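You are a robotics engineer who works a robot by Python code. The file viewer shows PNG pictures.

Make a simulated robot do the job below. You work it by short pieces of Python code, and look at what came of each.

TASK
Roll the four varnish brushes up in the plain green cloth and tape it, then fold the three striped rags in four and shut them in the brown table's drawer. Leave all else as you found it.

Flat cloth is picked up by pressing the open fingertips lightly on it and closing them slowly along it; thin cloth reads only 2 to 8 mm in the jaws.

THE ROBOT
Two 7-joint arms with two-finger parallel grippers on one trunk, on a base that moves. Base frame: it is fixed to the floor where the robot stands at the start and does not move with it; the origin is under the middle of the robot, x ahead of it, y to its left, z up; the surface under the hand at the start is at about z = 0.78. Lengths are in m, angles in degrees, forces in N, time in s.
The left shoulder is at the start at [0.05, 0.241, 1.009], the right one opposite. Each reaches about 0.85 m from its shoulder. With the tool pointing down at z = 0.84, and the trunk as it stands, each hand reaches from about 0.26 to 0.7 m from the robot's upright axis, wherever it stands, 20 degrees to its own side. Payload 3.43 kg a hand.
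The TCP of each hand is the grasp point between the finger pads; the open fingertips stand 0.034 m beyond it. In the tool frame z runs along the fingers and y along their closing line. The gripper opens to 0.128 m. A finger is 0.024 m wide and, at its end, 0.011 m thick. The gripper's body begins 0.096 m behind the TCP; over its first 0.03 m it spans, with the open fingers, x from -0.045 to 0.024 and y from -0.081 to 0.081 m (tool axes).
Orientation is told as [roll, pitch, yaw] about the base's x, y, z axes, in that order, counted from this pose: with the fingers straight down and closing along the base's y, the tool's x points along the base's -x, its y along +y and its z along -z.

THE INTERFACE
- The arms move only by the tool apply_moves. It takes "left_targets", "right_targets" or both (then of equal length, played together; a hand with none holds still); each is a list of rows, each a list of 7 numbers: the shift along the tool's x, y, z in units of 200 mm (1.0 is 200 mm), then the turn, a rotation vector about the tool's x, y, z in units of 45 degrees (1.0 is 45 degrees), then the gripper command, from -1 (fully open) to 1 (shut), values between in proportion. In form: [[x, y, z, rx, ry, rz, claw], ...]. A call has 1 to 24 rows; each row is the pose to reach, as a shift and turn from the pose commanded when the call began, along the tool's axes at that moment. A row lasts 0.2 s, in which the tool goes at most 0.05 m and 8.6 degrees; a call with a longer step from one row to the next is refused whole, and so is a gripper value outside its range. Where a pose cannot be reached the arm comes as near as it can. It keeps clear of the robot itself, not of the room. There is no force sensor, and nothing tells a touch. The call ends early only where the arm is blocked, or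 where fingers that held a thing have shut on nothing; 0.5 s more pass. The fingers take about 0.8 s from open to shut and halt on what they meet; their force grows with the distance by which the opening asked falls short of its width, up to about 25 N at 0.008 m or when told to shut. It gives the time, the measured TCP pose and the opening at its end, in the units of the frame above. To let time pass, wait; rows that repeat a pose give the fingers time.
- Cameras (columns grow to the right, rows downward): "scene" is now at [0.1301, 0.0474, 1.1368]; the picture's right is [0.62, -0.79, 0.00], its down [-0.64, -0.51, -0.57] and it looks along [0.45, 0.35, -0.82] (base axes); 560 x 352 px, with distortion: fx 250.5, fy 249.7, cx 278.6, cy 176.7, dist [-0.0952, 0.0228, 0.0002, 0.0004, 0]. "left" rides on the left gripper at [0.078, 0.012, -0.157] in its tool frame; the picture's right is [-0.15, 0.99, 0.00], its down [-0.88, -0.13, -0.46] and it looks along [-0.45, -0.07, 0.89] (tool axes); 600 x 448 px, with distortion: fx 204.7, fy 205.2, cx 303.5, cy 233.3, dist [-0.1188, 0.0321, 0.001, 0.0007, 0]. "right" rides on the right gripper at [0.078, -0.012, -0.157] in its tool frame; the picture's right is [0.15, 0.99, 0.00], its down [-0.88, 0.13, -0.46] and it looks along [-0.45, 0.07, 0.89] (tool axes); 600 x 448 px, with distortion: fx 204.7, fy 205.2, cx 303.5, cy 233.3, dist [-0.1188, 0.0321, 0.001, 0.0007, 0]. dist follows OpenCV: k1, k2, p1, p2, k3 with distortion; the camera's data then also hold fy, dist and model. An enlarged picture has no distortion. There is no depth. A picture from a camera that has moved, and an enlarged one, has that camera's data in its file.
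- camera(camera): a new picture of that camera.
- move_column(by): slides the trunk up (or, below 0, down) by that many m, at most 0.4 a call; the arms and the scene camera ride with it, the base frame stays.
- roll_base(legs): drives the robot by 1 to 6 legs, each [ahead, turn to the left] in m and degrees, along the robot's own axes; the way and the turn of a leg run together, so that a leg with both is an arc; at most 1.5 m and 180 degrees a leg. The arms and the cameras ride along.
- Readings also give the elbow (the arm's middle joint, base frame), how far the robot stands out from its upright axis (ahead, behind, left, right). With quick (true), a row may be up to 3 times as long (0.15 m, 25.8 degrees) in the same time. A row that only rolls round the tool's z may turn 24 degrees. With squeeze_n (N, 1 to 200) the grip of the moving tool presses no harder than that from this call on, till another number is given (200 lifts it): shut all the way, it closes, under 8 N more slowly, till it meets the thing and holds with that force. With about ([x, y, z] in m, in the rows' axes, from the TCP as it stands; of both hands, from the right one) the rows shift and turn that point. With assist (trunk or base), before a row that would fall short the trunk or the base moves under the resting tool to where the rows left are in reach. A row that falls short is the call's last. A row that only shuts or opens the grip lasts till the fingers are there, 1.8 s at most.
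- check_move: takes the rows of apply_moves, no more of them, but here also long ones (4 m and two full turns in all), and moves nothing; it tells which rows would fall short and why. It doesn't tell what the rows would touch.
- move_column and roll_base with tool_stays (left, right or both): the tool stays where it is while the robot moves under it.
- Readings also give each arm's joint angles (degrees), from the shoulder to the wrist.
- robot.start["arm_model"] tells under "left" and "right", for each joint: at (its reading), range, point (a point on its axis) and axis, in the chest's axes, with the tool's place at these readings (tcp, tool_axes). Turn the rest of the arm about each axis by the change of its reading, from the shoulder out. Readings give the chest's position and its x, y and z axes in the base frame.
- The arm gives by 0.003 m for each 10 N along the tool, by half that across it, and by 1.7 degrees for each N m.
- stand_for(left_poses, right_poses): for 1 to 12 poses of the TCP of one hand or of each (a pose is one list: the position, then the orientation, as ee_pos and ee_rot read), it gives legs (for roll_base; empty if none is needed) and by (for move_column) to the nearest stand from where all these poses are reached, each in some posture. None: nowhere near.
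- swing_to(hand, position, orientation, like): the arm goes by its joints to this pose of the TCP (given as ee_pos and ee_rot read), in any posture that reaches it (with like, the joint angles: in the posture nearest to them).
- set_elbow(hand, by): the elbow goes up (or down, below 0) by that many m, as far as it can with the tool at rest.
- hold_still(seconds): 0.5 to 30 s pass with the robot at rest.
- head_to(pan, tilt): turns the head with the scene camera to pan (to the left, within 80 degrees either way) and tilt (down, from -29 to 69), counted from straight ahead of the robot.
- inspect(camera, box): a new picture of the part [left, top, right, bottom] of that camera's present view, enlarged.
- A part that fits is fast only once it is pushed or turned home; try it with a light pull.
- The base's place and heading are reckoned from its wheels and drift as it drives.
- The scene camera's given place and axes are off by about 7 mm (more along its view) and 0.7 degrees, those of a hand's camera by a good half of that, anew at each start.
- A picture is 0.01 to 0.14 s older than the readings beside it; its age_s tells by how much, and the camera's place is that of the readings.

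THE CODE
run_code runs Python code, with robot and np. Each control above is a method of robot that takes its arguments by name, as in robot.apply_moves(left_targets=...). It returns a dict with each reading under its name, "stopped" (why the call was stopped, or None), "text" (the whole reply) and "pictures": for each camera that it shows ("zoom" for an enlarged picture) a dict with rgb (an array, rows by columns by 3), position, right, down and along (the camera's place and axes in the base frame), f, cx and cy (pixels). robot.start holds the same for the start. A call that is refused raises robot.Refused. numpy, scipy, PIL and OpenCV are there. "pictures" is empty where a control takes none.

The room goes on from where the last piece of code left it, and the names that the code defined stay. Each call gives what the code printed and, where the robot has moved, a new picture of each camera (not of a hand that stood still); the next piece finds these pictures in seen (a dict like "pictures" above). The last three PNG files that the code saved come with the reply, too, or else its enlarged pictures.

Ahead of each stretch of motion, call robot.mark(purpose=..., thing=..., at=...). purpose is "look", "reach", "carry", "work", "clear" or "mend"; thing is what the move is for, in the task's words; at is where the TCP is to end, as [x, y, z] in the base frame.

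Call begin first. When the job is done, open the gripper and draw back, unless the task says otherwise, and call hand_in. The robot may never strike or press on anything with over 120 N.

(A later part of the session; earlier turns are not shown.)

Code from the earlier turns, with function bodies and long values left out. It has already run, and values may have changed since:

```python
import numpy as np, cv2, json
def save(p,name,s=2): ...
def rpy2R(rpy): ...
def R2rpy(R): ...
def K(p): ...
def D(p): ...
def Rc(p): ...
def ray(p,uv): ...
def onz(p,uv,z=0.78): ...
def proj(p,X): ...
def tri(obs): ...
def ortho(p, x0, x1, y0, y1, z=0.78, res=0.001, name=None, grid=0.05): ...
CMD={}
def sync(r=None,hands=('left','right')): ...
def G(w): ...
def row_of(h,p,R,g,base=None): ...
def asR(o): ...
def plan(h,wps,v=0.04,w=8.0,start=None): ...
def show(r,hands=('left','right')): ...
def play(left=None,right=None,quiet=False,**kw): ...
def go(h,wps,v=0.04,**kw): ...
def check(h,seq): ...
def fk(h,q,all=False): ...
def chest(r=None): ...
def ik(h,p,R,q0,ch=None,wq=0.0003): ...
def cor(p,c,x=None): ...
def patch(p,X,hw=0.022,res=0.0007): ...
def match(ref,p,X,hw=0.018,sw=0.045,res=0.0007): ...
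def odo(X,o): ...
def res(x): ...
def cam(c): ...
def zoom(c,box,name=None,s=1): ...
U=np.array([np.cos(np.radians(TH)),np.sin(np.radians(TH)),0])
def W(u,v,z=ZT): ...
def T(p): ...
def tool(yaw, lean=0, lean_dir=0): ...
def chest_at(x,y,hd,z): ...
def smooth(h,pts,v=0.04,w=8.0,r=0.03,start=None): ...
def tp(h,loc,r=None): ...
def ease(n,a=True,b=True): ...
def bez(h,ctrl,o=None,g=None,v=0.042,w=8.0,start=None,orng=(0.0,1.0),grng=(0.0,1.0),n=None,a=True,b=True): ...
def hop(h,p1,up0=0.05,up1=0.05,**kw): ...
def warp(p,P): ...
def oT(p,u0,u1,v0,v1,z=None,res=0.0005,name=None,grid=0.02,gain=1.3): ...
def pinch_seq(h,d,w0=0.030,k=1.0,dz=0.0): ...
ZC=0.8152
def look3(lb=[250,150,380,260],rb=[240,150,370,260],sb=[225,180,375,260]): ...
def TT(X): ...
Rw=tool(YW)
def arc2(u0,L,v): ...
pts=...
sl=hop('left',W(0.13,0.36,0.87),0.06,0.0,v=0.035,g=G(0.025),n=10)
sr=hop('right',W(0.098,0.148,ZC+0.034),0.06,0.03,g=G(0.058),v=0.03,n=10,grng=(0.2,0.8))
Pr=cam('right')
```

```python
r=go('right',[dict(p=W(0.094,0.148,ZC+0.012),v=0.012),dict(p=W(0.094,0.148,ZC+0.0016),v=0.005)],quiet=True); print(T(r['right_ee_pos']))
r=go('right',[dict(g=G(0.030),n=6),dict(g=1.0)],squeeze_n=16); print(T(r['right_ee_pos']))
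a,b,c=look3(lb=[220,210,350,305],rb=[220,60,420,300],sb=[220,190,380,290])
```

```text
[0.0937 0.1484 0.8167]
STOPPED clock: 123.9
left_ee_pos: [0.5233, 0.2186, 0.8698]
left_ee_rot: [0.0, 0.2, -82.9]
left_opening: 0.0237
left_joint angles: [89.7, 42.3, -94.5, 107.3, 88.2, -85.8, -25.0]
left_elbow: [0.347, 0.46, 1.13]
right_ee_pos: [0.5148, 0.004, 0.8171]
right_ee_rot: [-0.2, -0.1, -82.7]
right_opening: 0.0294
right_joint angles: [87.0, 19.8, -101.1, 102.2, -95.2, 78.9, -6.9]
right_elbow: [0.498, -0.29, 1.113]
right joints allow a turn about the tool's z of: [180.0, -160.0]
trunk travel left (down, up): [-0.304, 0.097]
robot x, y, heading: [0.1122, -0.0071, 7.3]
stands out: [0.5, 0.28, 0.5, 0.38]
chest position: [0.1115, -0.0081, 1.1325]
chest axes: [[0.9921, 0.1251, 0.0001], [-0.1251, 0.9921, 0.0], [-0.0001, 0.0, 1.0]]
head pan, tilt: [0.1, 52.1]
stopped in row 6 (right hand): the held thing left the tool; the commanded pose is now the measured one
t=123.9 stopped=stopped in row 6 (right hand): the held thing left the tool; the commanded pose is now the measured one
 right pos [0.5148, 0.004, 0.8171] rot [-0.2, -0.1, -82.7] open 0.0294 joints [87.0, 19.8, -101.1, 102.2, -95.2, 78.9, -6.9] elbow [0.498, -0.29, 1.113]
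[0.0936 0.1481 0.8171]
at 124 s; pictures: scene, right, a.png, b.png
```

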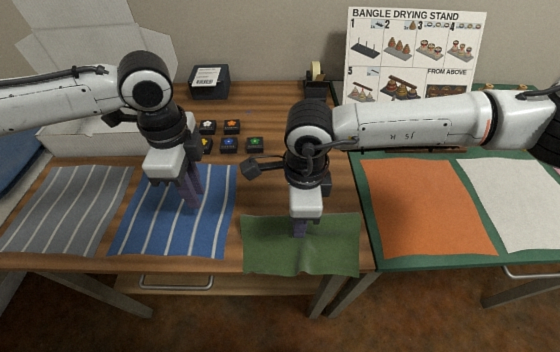

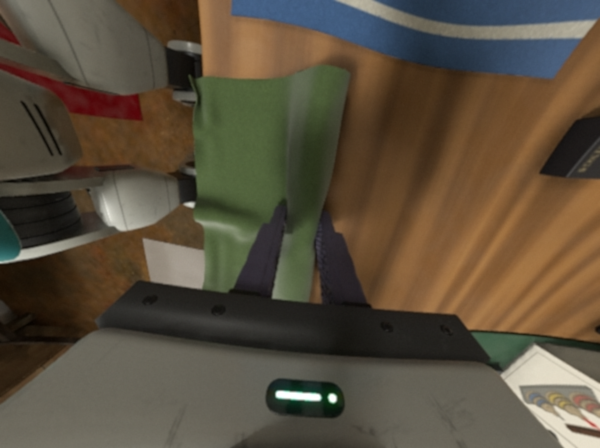

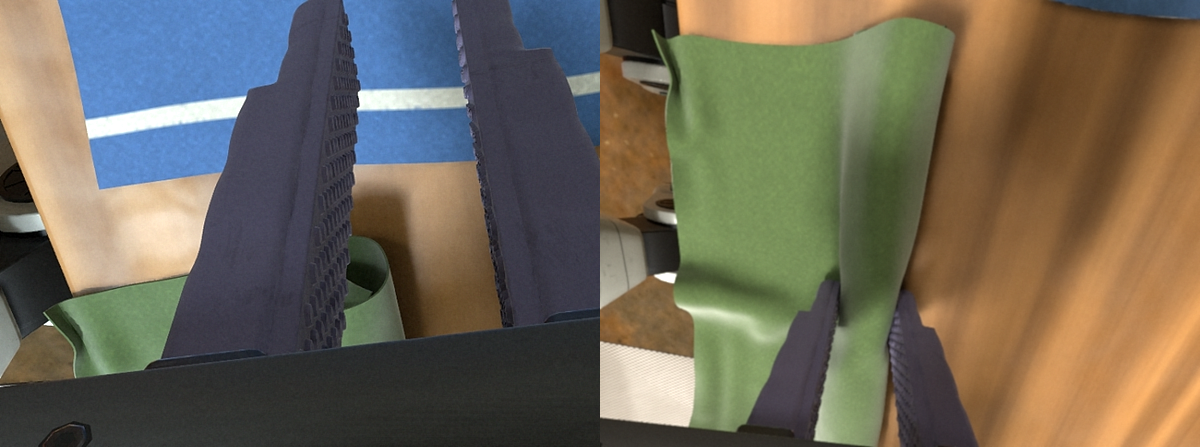

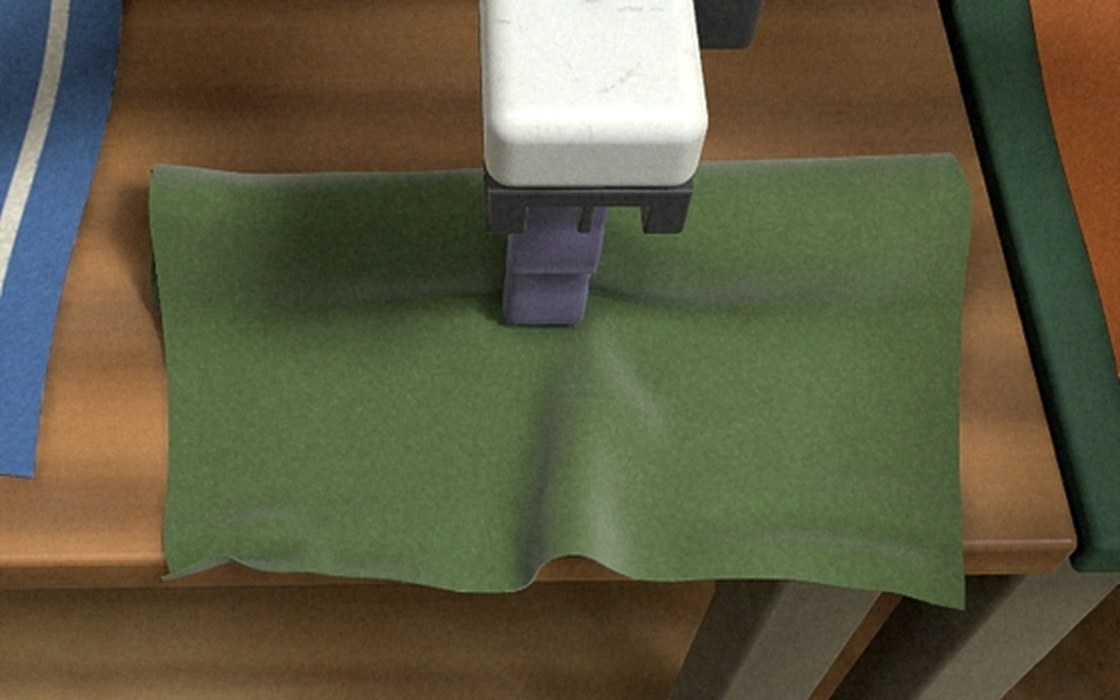

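```python
r=go('right',[dict(g=1.0,gnow=True)]); print(T(r['right_ee_pos']))
a,b,c=look3(lb=[270,250,350,305],rb=[220,60,420,300],sb=[220,190,380,290])
```

```text
t=125.0 stopped=None
 right pos [0.5144, 0.0042, 0.8176] rot [-0.2, 0.0, -82.7] open 0.0214 joints [87.0, 19.8, -101.0, 102.2, -95.2, 78.9, -6.9] elbow [0.498, -0.29, 1.113]
[0.0932 0.1484 0.8176]
at 125 s; pictures: scene, right, a.png, b.png
```

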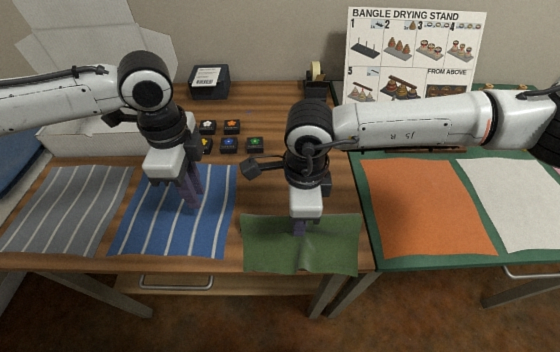

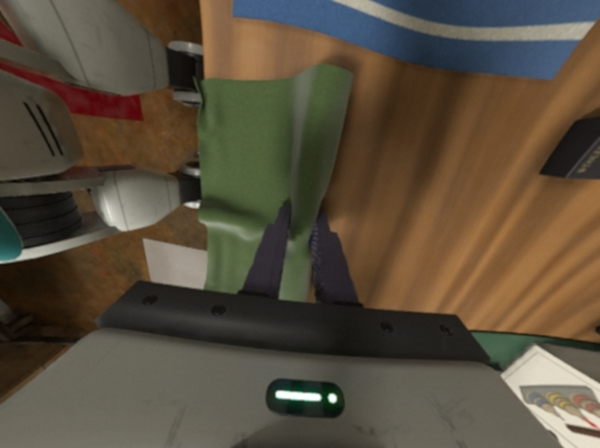

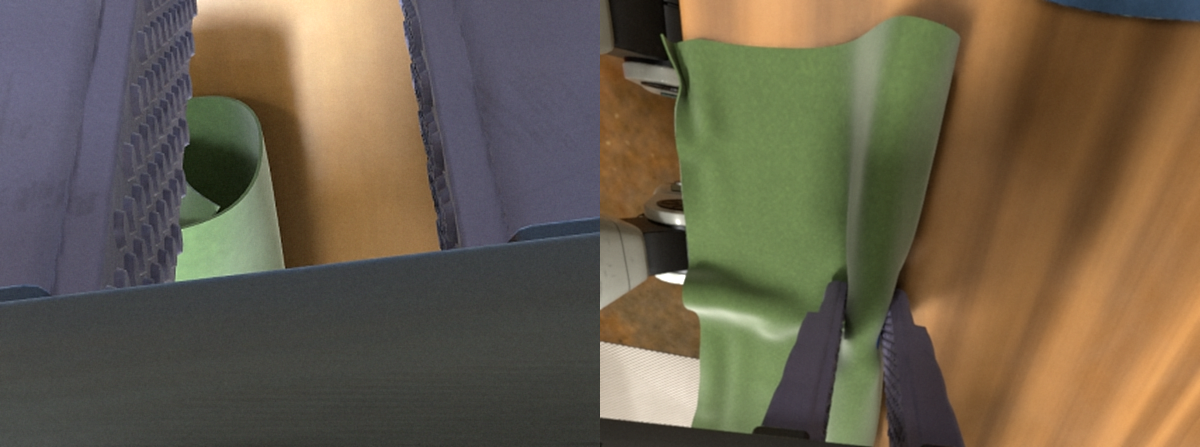

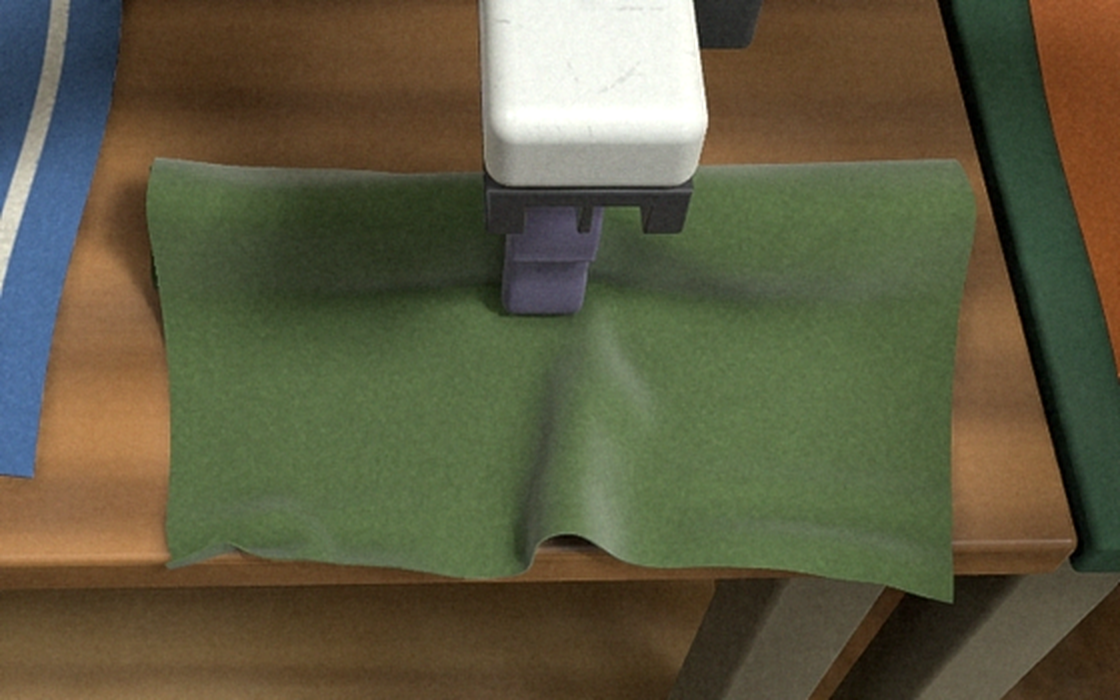

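```python
robot.mark(purpose="work",thing="wrapped brushes, onto the tail",at=list(W(0.12,0.148,ZC+0.003)))
s=bez('right',[W(0.100,0.148,ZC+0.04),W(0.16,0.148,ZC+0.09),W(0.20,0.148,ZC+0.09)],v=0.025)
r=play(right=s)
a,b,c=look3(lb=[280,200,480,350],rb=[200,50,440,310],sb=[220,130,380,230])
```

```text
t=127.2 stopped=None
 right pos [0.6203, 0.0175, 0.9055] rot [0.1, 0.0, -82.7] open 0.0209 joints [93.8, 14.1, -94.0, 77.6, -85.8, 87.8, -26.8] elbow [0.501, -0.258, 1.151]
at 129 s; pictures: scene, right, a.png, b.png
```

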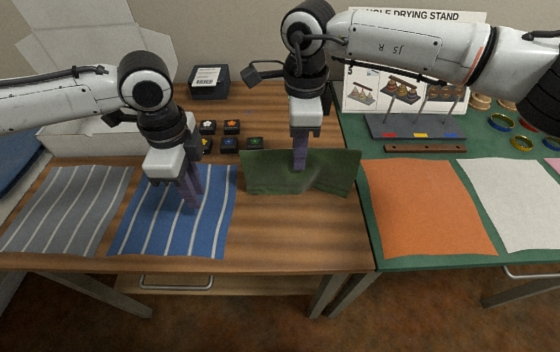

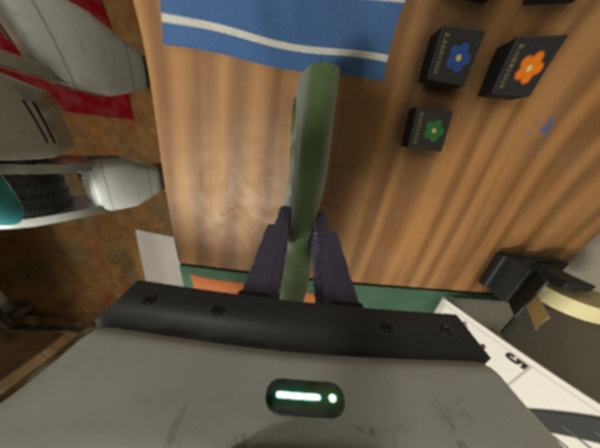

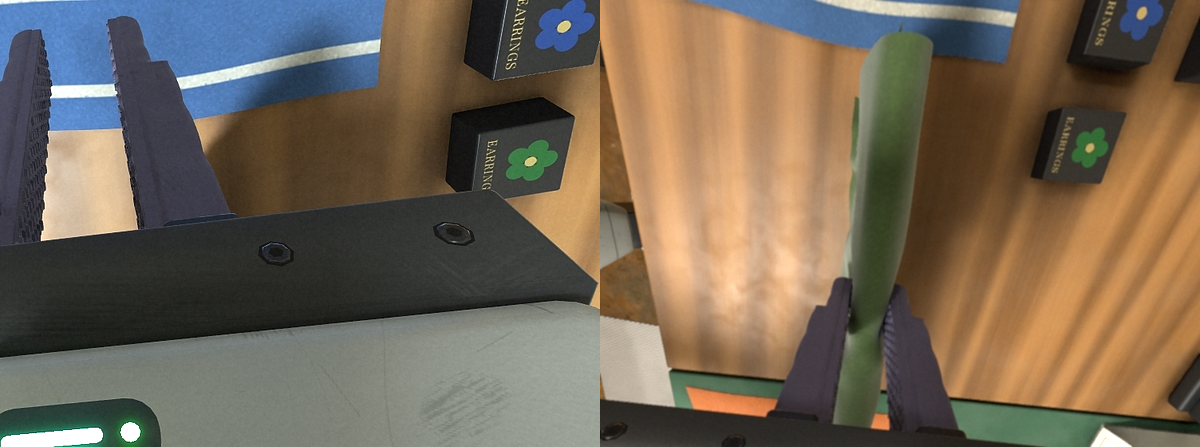

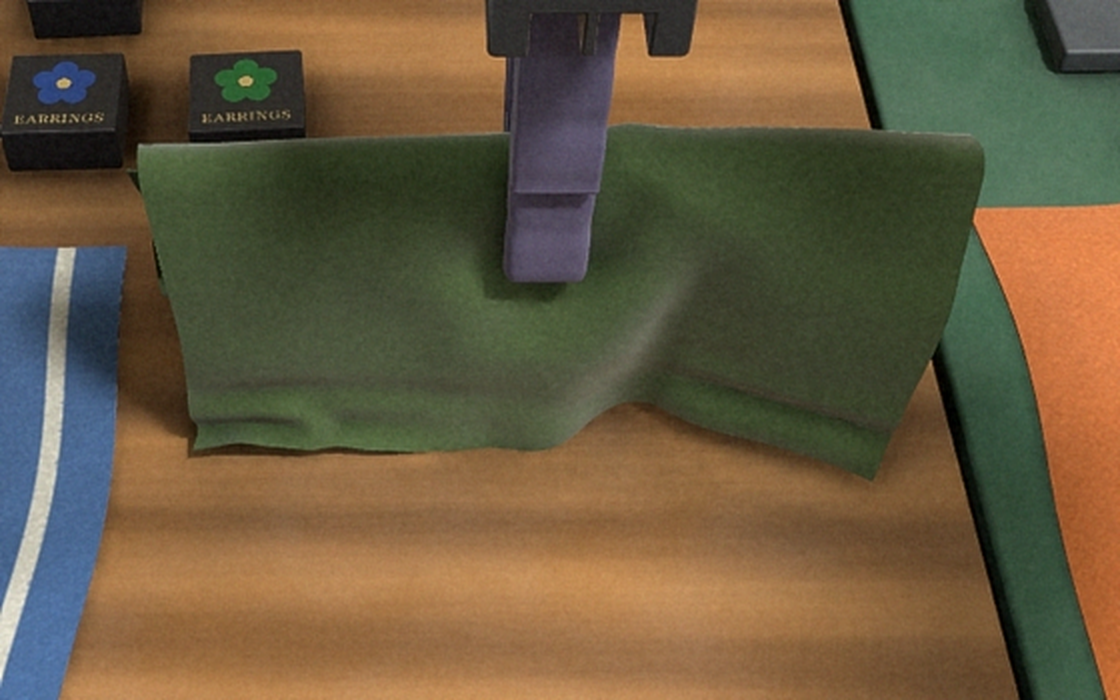

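```python
pts=[(0.222,0.098),(0.245,0.101),(0.250,0.097),(0.236,0.089),(0.220,0.081),(0.204,0.072),(0.188,0.062),(0.172,0.050),(0.158,0.039)]
r=play(right=[(W(u,0.148,ZC+h),Rw,1.0) for u,h in pts])
a,b,c=look3(lb=[280,200,480,350],rb=[200,50,440,310],sb=[220,150,380,250])
```

```text
t=131.4 stopped=None
 right pos [0.578, 0.0122, 0.854] rot [0.2, 0.0, -82.7] open 0.0207 joints [89.4, 17.3, -96.9, 88.9, -90.6, 82.9, -18.5] elbow [0.5, -0.276, 1.127]
at 132 s; pictures: scene, right, a.png, b.png
```

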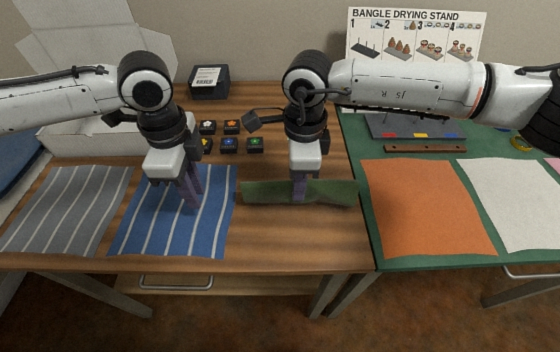

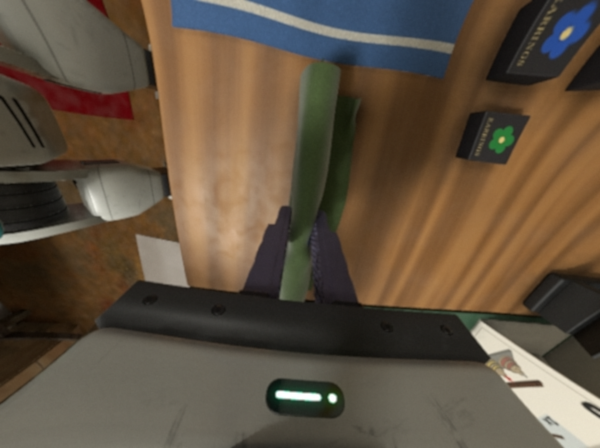

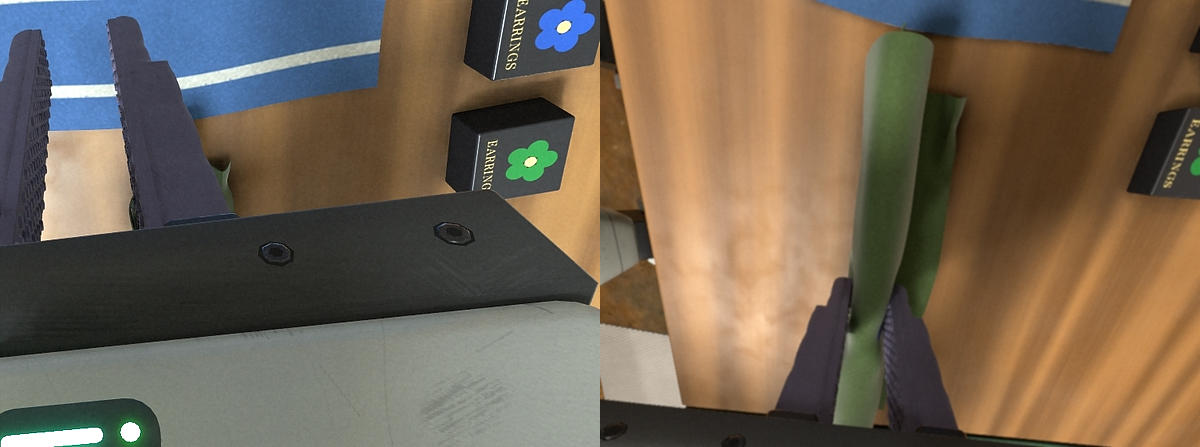

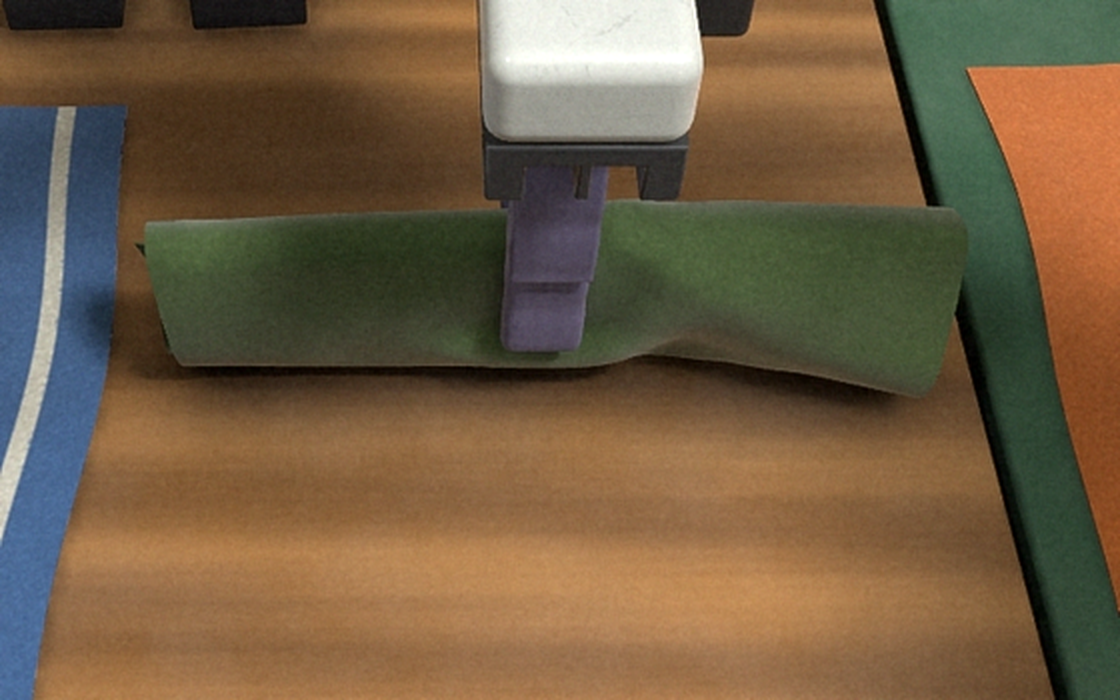

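```python
pts=[(0.146,0.028),(0.134,0.018),(0.122,0.011),(0.111,0.007),(0.102,0.005),(0.098,0.0035)]
r=play(right=[(W(u,0.148,ZC+h),Rw,1.0) for u,h in pts]); print(T(r['right_ee_pos']))
Pr=cam('right')
a=oT(Pr,0.04,0.22,0.0,0.30,z=0.783,res=0.0003,grid=0.01,name='c.png')
a,b,c=look3(lb=[260,220,380,310],rb=[200,50,440,310],sb=[220,170,380,270])
```

```text
t=133.4 stopped=None
 right pos [0.5188, 0.0045, 0.8191] rot [0.3, 0.0, -82.7] open 0.0189 joints [87.1, 19.9, -100.8, 101.9, -95.5, 78.9, -7.3] elbow [0.498, -0.29, 1.114]
[0.0976 0.1481 0.8191]
at 135 s; pictures: scene, right, c.png, a.png, b.png
```

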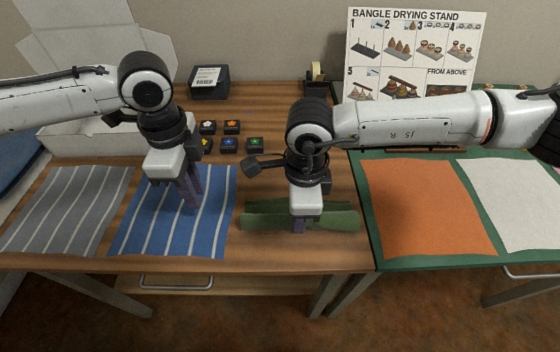

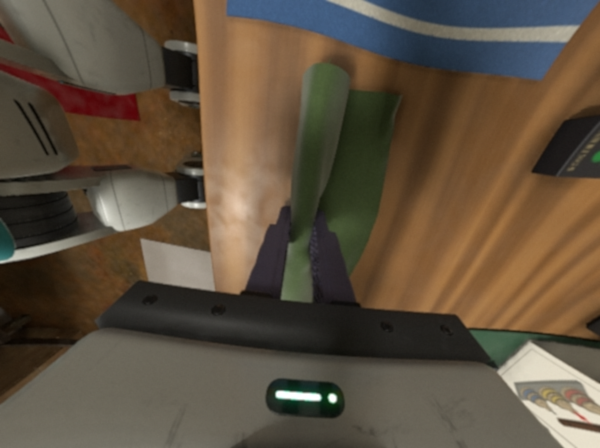

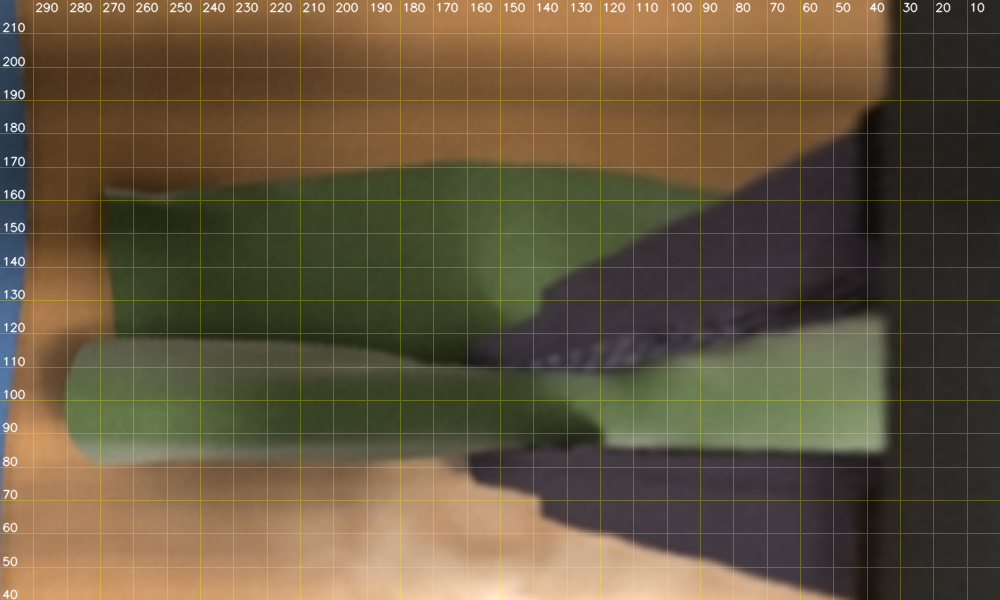

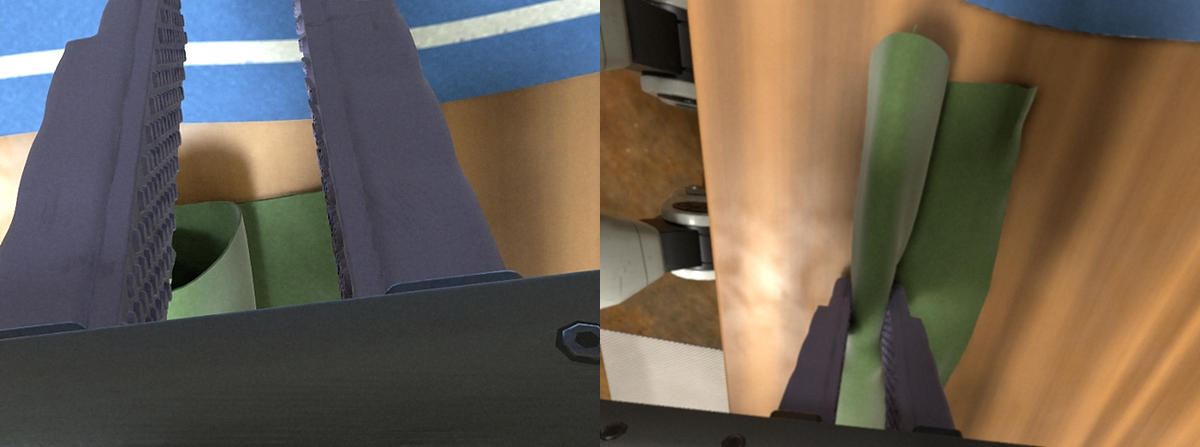

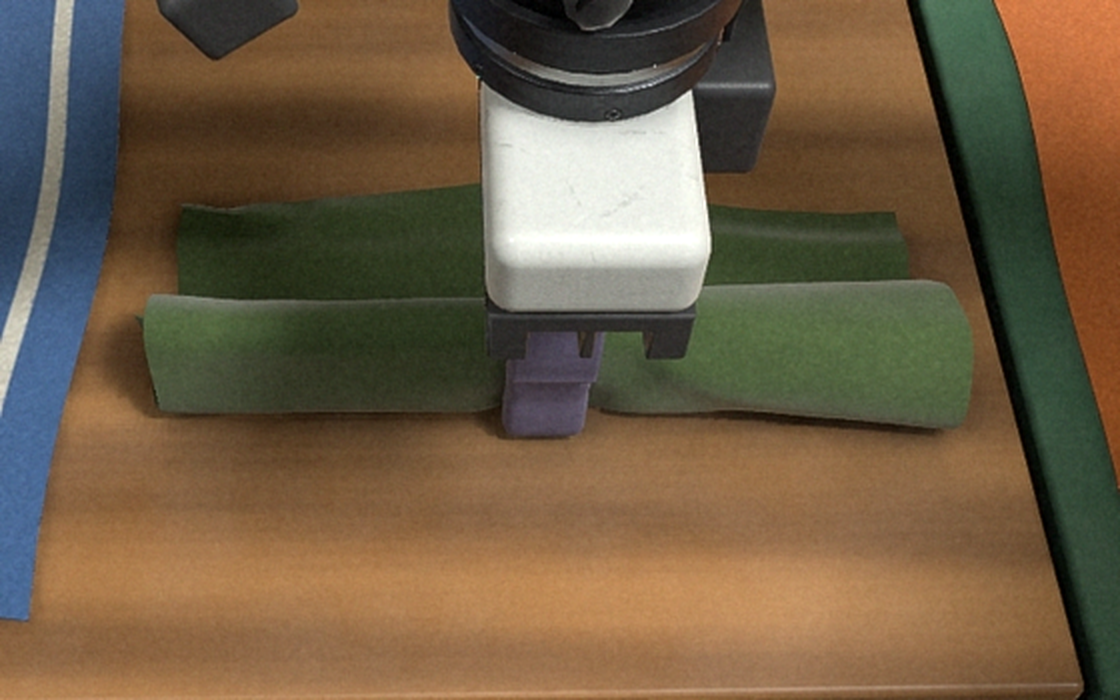

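```python
robot.mark(purpose="clear",thing="roll of brushes",at=list(W(0.098,0.148,ZC+0.05)))
r=go('right',[dict(p=W(0.098,0.148,ZC+0.0035),g=G(0.024),gnow=True),dict(g=G(0.048),n=4),dict(p=W(0.098,0.148,ZC+0.048),v=0.016)],quiet=True,squeeze_n=200)
robot.mark(purpose="reach",thing="green cloth's free edge",at=list(W(0.152,0.066,ZC)))
sr=bez('right',[W(0.12,0.10,ZC+0.06),W(0.152,0.066,ZC+0.055),W(0.152,0.066,ZC+0.04)],g=G(0.023),n=8)
sl=bez('left',[W(0.14,0.32,ZC+0.06),W(0.154,0.230,ZC+0.06),W(0.154,0.230,ZC+0.04)],g=G(0.023),n=8)
sl=[CMD['left']]*2+sl
r=play(left=sl,right=sr)
Pl=cam('left'); Pr=cam('right')
a=oT(Pl,0.05,0.20,0.13,0.30,res=0.0003,grid=0.01); b=oT(Pr,0.05,0.20,-0.01,0.16,res=0.0003,grid=0.01)
save(np.hstack([a,b]),'c.png',1)
a,b,c=look3(lb=[220,140,380,260],rb=[200,120,400,270],sb=[220,170,380,270])
```

```text
t=139.8 stopped=None
 left pos [0.563, 0.0923, 0.854] rot [0.0, 0.3, -82.9] open 0.0237 joints [88.0, 18.4, -95.1, 90.4, 88.0, -84.5, -17.9] elbow [0.419, 0.353, 1.121]
 right pos [0.5836, -0.0698, 0.8548] rot [0.0, -0.1, -82.8] open 0.0219 joints [90.6, 31.3, -98.3, 98.1, -90.7, 82.0, -23.2] elbow [0.482, -0.35, 1.133]
at 140 s; pictures: scene, right, left, c.png, a.png, b.png
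```

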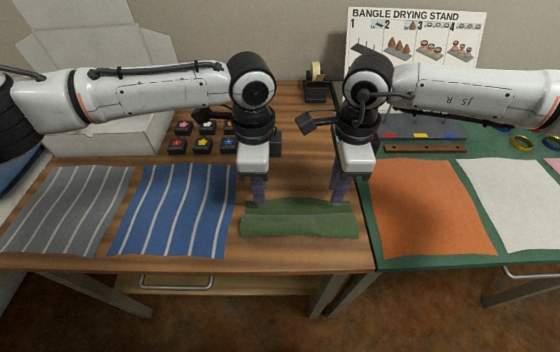

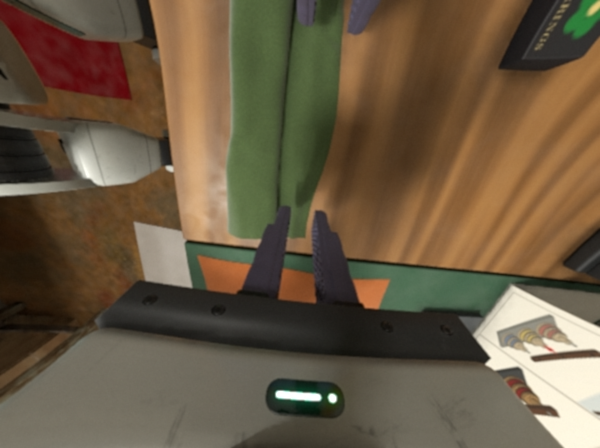

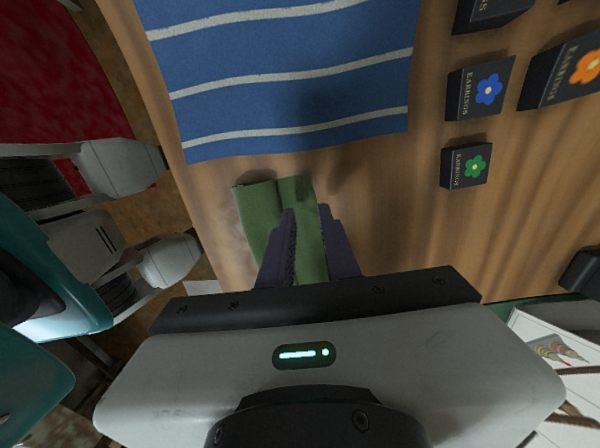

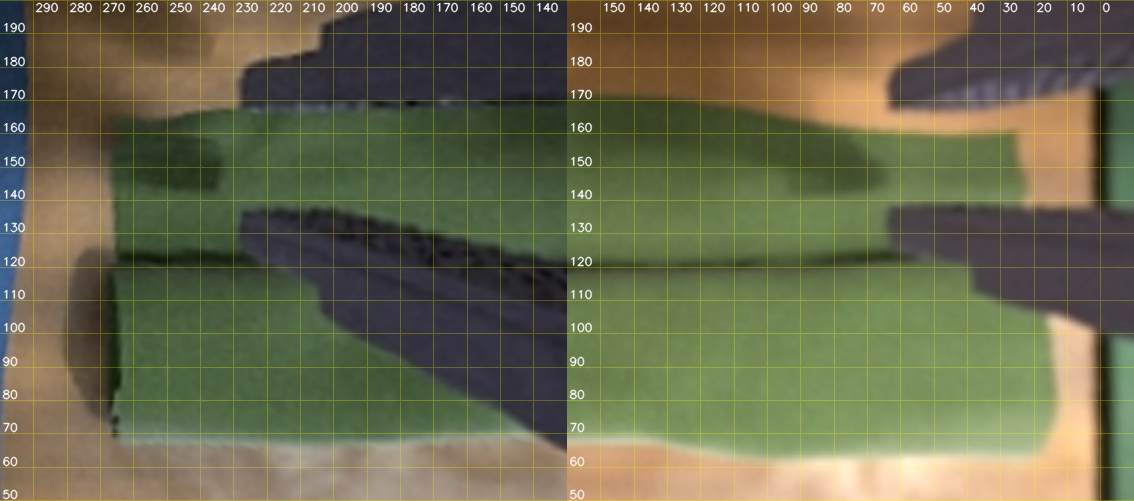

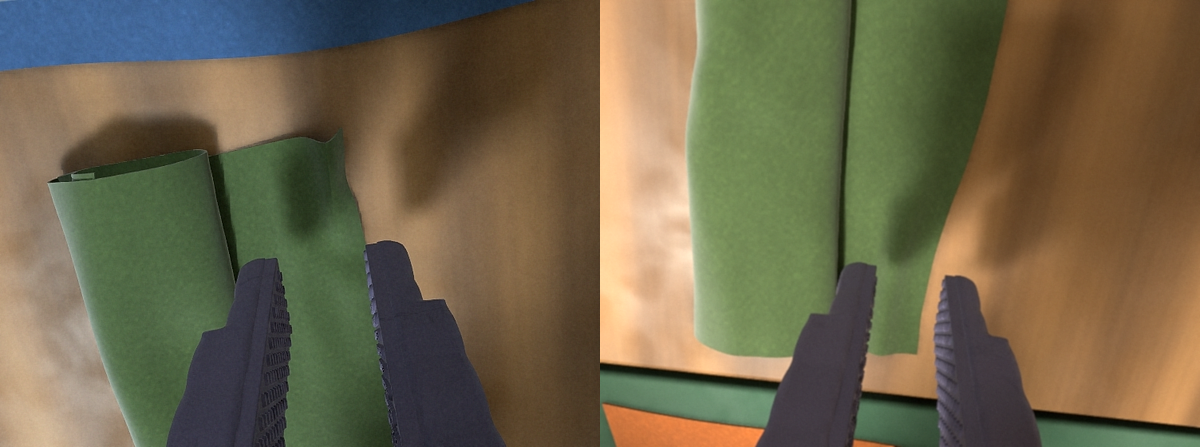

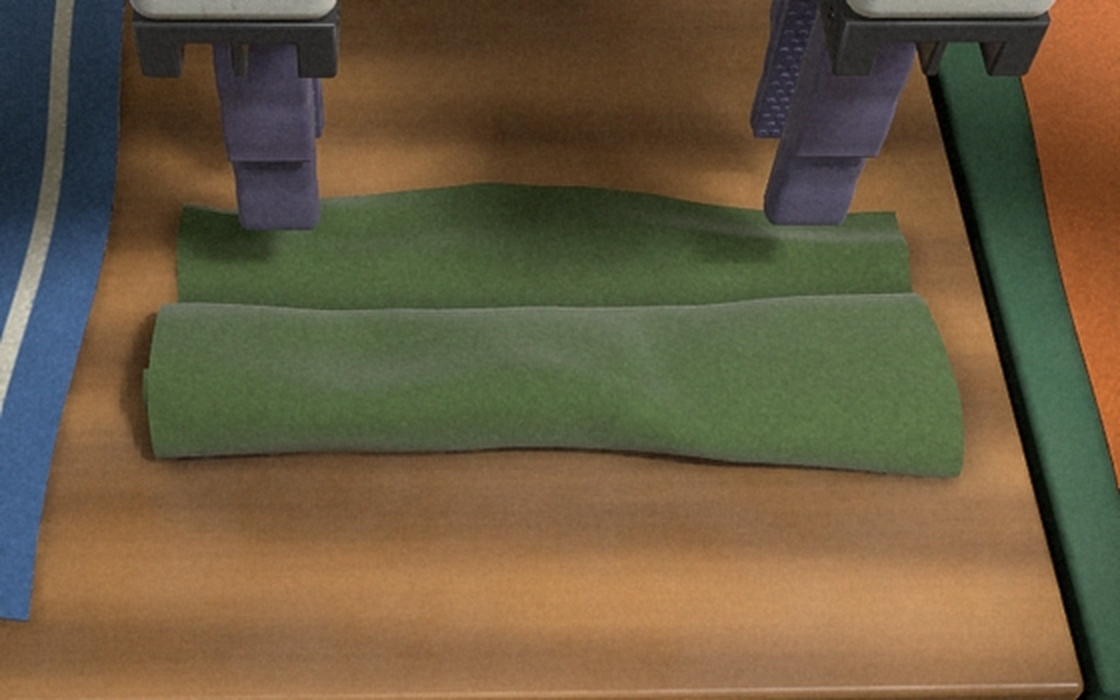

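```python
sl=plan('left',[dict(p=W(0.1545,0.230,0.820),v=0.013),dict(p=W(0.1545,0.230,0.8132),v=0.004)])
sr=plan('right',[dict(p=W(0.1495,0.066,0.820),v=0.013),dict(p=W(0.1495,0.066,0.8132),v=0.004)])
r=play(left=sl,right=sr,quiet=True); print(T(r['left_ee_pos']),T(r['right_ee_pos']))
robot.mark(purpose="work",thing="green cloth's free edge, over the roll",at=list(W(0.108,0.230,ZC+0.028)))
r=play(left=pinch_seq('left',-U,0.023,k=0.8,dz=0.0003),right=pinch_seq('right',-U,0.022,k=0.8,dz=0.0003))
print(T(r['left_ee_pos']),T(r['right_ee_pos']))
a,b,c=look3(lb=[220,140,380,260],rb=[200,120,400,270],sb=[220,170,380,270])
```

```text
[0.1538 0.2295 0.8154] [0.1495 0.0658 0.8152]
t=143.1 stopped=None
 left pos [0.5564, 0.0916, 0.8154] rot [0.3, 0.1, -82.8] open 0.0021 joints [84.0, 18.4, -97.0, 90.8, 83.8, -81.3, -16.7] elbow [0.417, 0.353, 1.099]
 right pos [0.5742, -0.071, 0.8152] rot [0.5, 0.0, -82.6] open 0.0018 joints [86.6, 31.5, -100.5, 99.3, -95.3, 78.2, -21.5] elbow [0.481, -0.351, 1.113]
[0.146  0.2297 0.8154] [0.143  0.0662 0.8152]
at 143 s; pictures: scene, right, left, a.png, b.png
```

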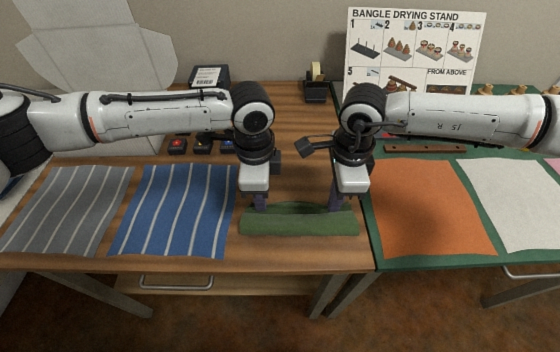

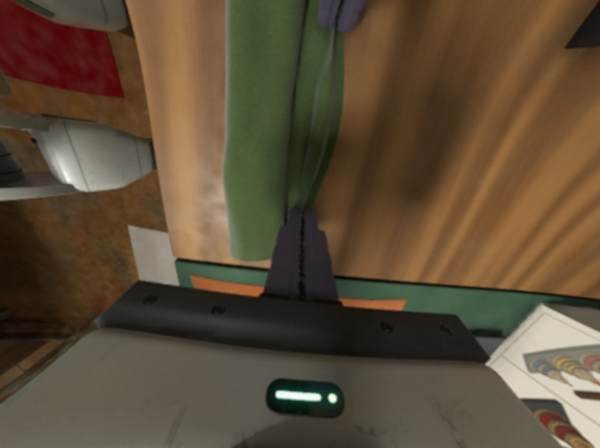

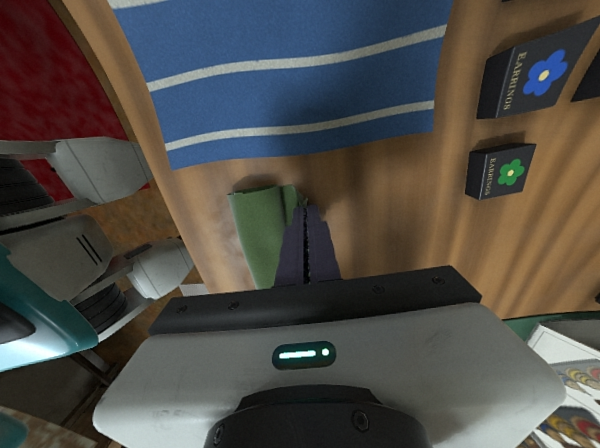

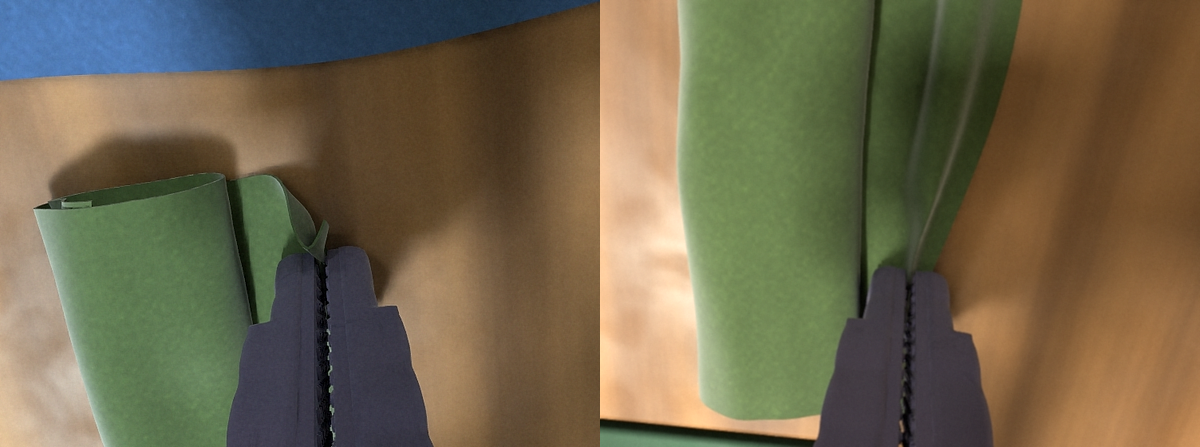

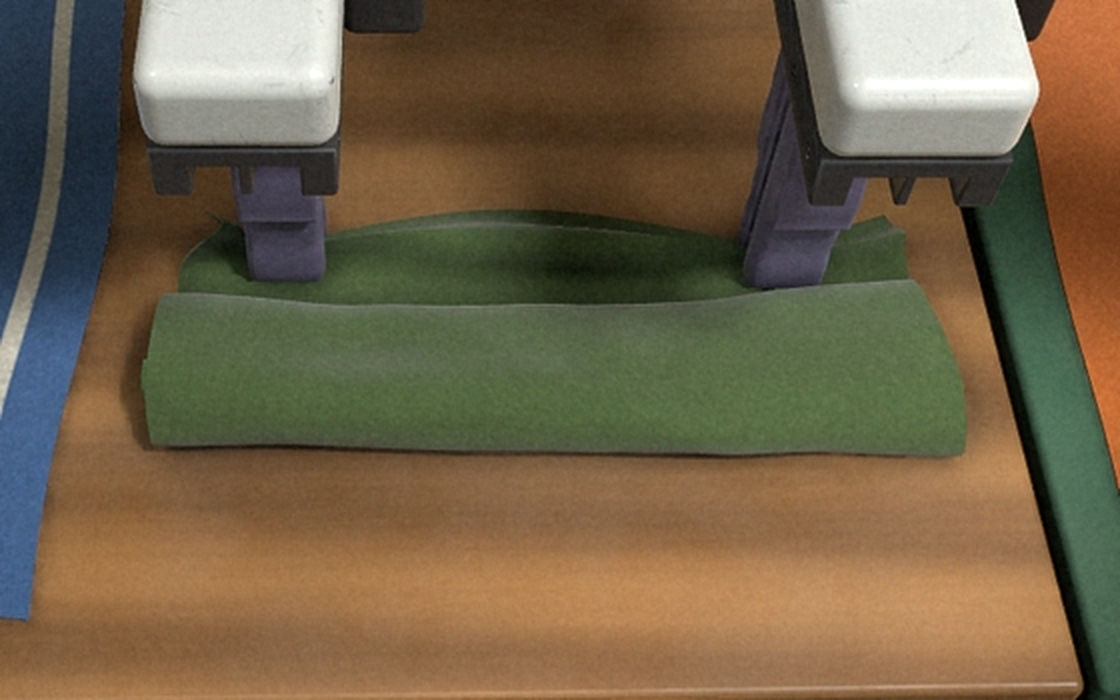

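```python
pts=[(0.144,0.008),(0.140,0.018),(0.133,0.027),(0.123,0.032),(0.113,0.032),(0.105,0.029)]
r=play(left=[(W(u,0.230,ZC+h),Rw,1.0) for u,h in pts],right=[(W(u-0.001,0.066,ZC+h),Rw,1.0) for u,h in pts])
print(T(r['left_ee_pos']),T(r['right_ee_pos']))
a,b,c=look3(lb=[240,140,380,245],rb=[220,100,420,270],sb=[220,170,380,270])
d=zoom('right',[260,0,440,135],'c.png',1)
```

```text
t=144.7 stopped=None
 left pos [0.5144, 0.0864, 0.8434] rot [0.0, 0.3, -82.8] open 0.0021 joints [86.1, 21.0, -95.2, 101.7, 85.0, -84.6, -8.9] elbow [0.413, 0.366, 1.111]
 right pos [0.5356, -0.0765, 0.8446] rot [-0.1, 0.0, -82.6] open 0.0018 joints [89.3, 34.8, -98.9, 109.3, -93.5, 81.4, -15.4] elbow [0.475, -0.367, 1.127]
[0.1037 0.2299 0.8434] [0.104  0.0656 0.8446]
at 145 s; pictures: scene, right, left, a.png, b.png, c.png
```

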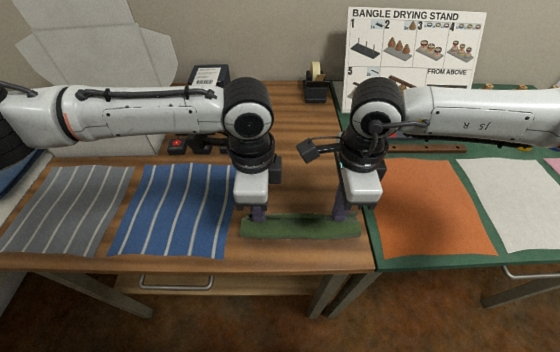

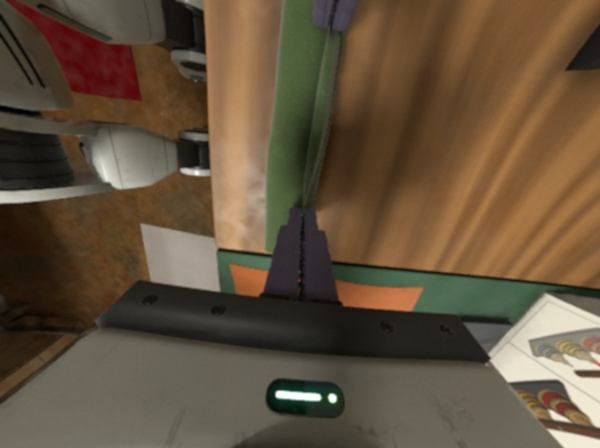

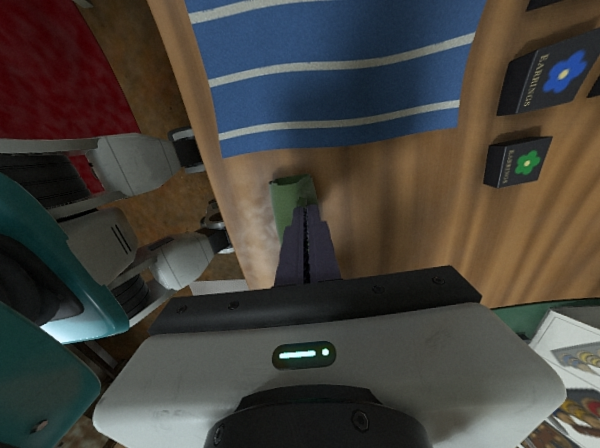

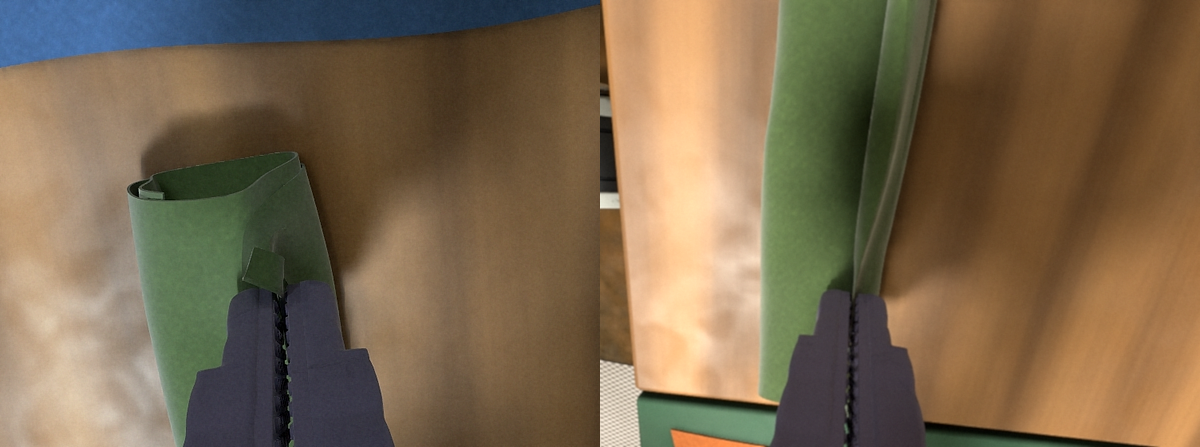

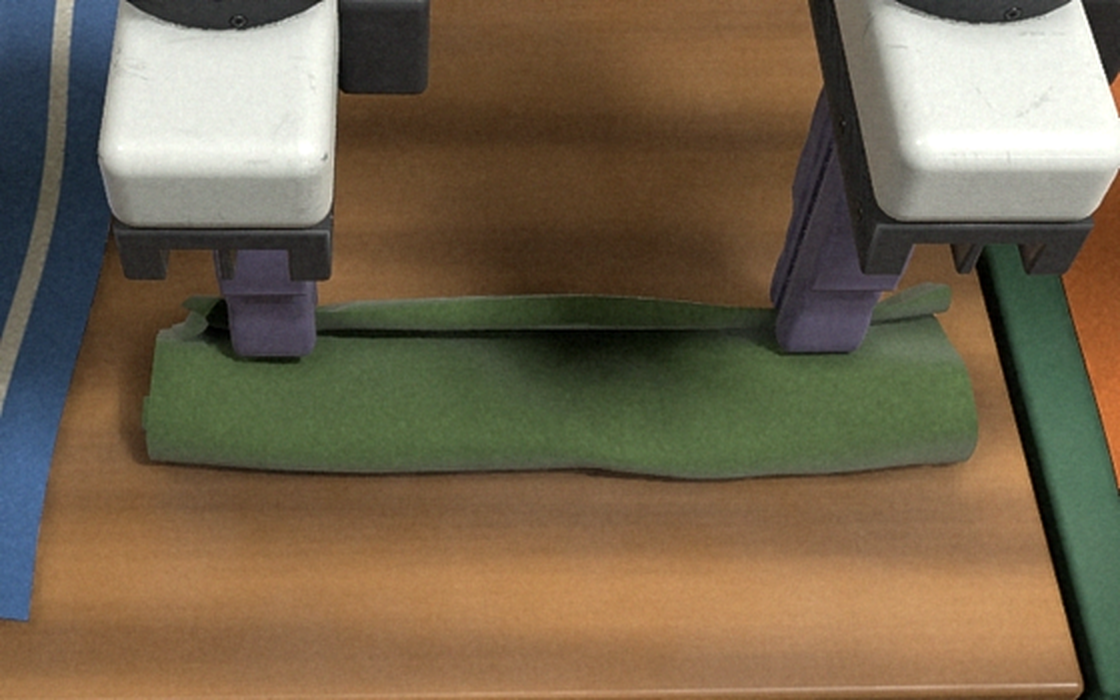

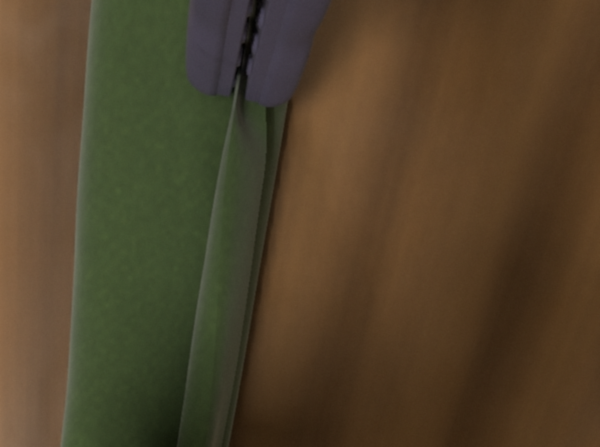

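```python
pts=[(0.100,0.027),(0.096,0.025)]
sl=[(W(u,0.230,ZC+h),Rw,1.0) for u,h in pts]; sr=[(W(u,0.066,ZC+h),Rw,1.0) for u,h in pts]
sr+=[(W(0.096,0.066,ZC+h),Rw,G(0.02)) for h in (0.025,0.025,0.026,0.04)]+[(W(0.105,0.068,ZC+0.052),Rw,G(0.02))]
r=play(left=sl,right=sr)
print(T(r['left_ee_pos']),T(r['right_ee_pos']))
a,b,c=look3(lb=[240,140,380,245],rb=[220,100,420,270],sb=[220,170,380,270])
d=zoom('right',[240,0,420,135],'c.png',1)
```

```text
t=147.0 stopped=None
 left pos [0.5058, 0.0851, 0.8395] rot [0.0, 0.3, -82.8] open 0.0021 joints [86.2, 21.3, -96.0, 103.5, 84.8, -83.9, -7.3] elbow [0.412, 0.368, 1.11]
 right pos [0.536, -0.0745, 0.8678] rot [-0.1, 0.0, -82.6] open 0.0198 joints [92.6, 34.6, -98.4, 109.5, -90.2, 82.9, -15.4] elbow [0.476, -0.366, 1.141]
[0.095  0.2297 0.8395] [0.1046 0.0676 0.8678]
at 147 s; pictures: scene, right, left, a.png, b.png, c.png
```

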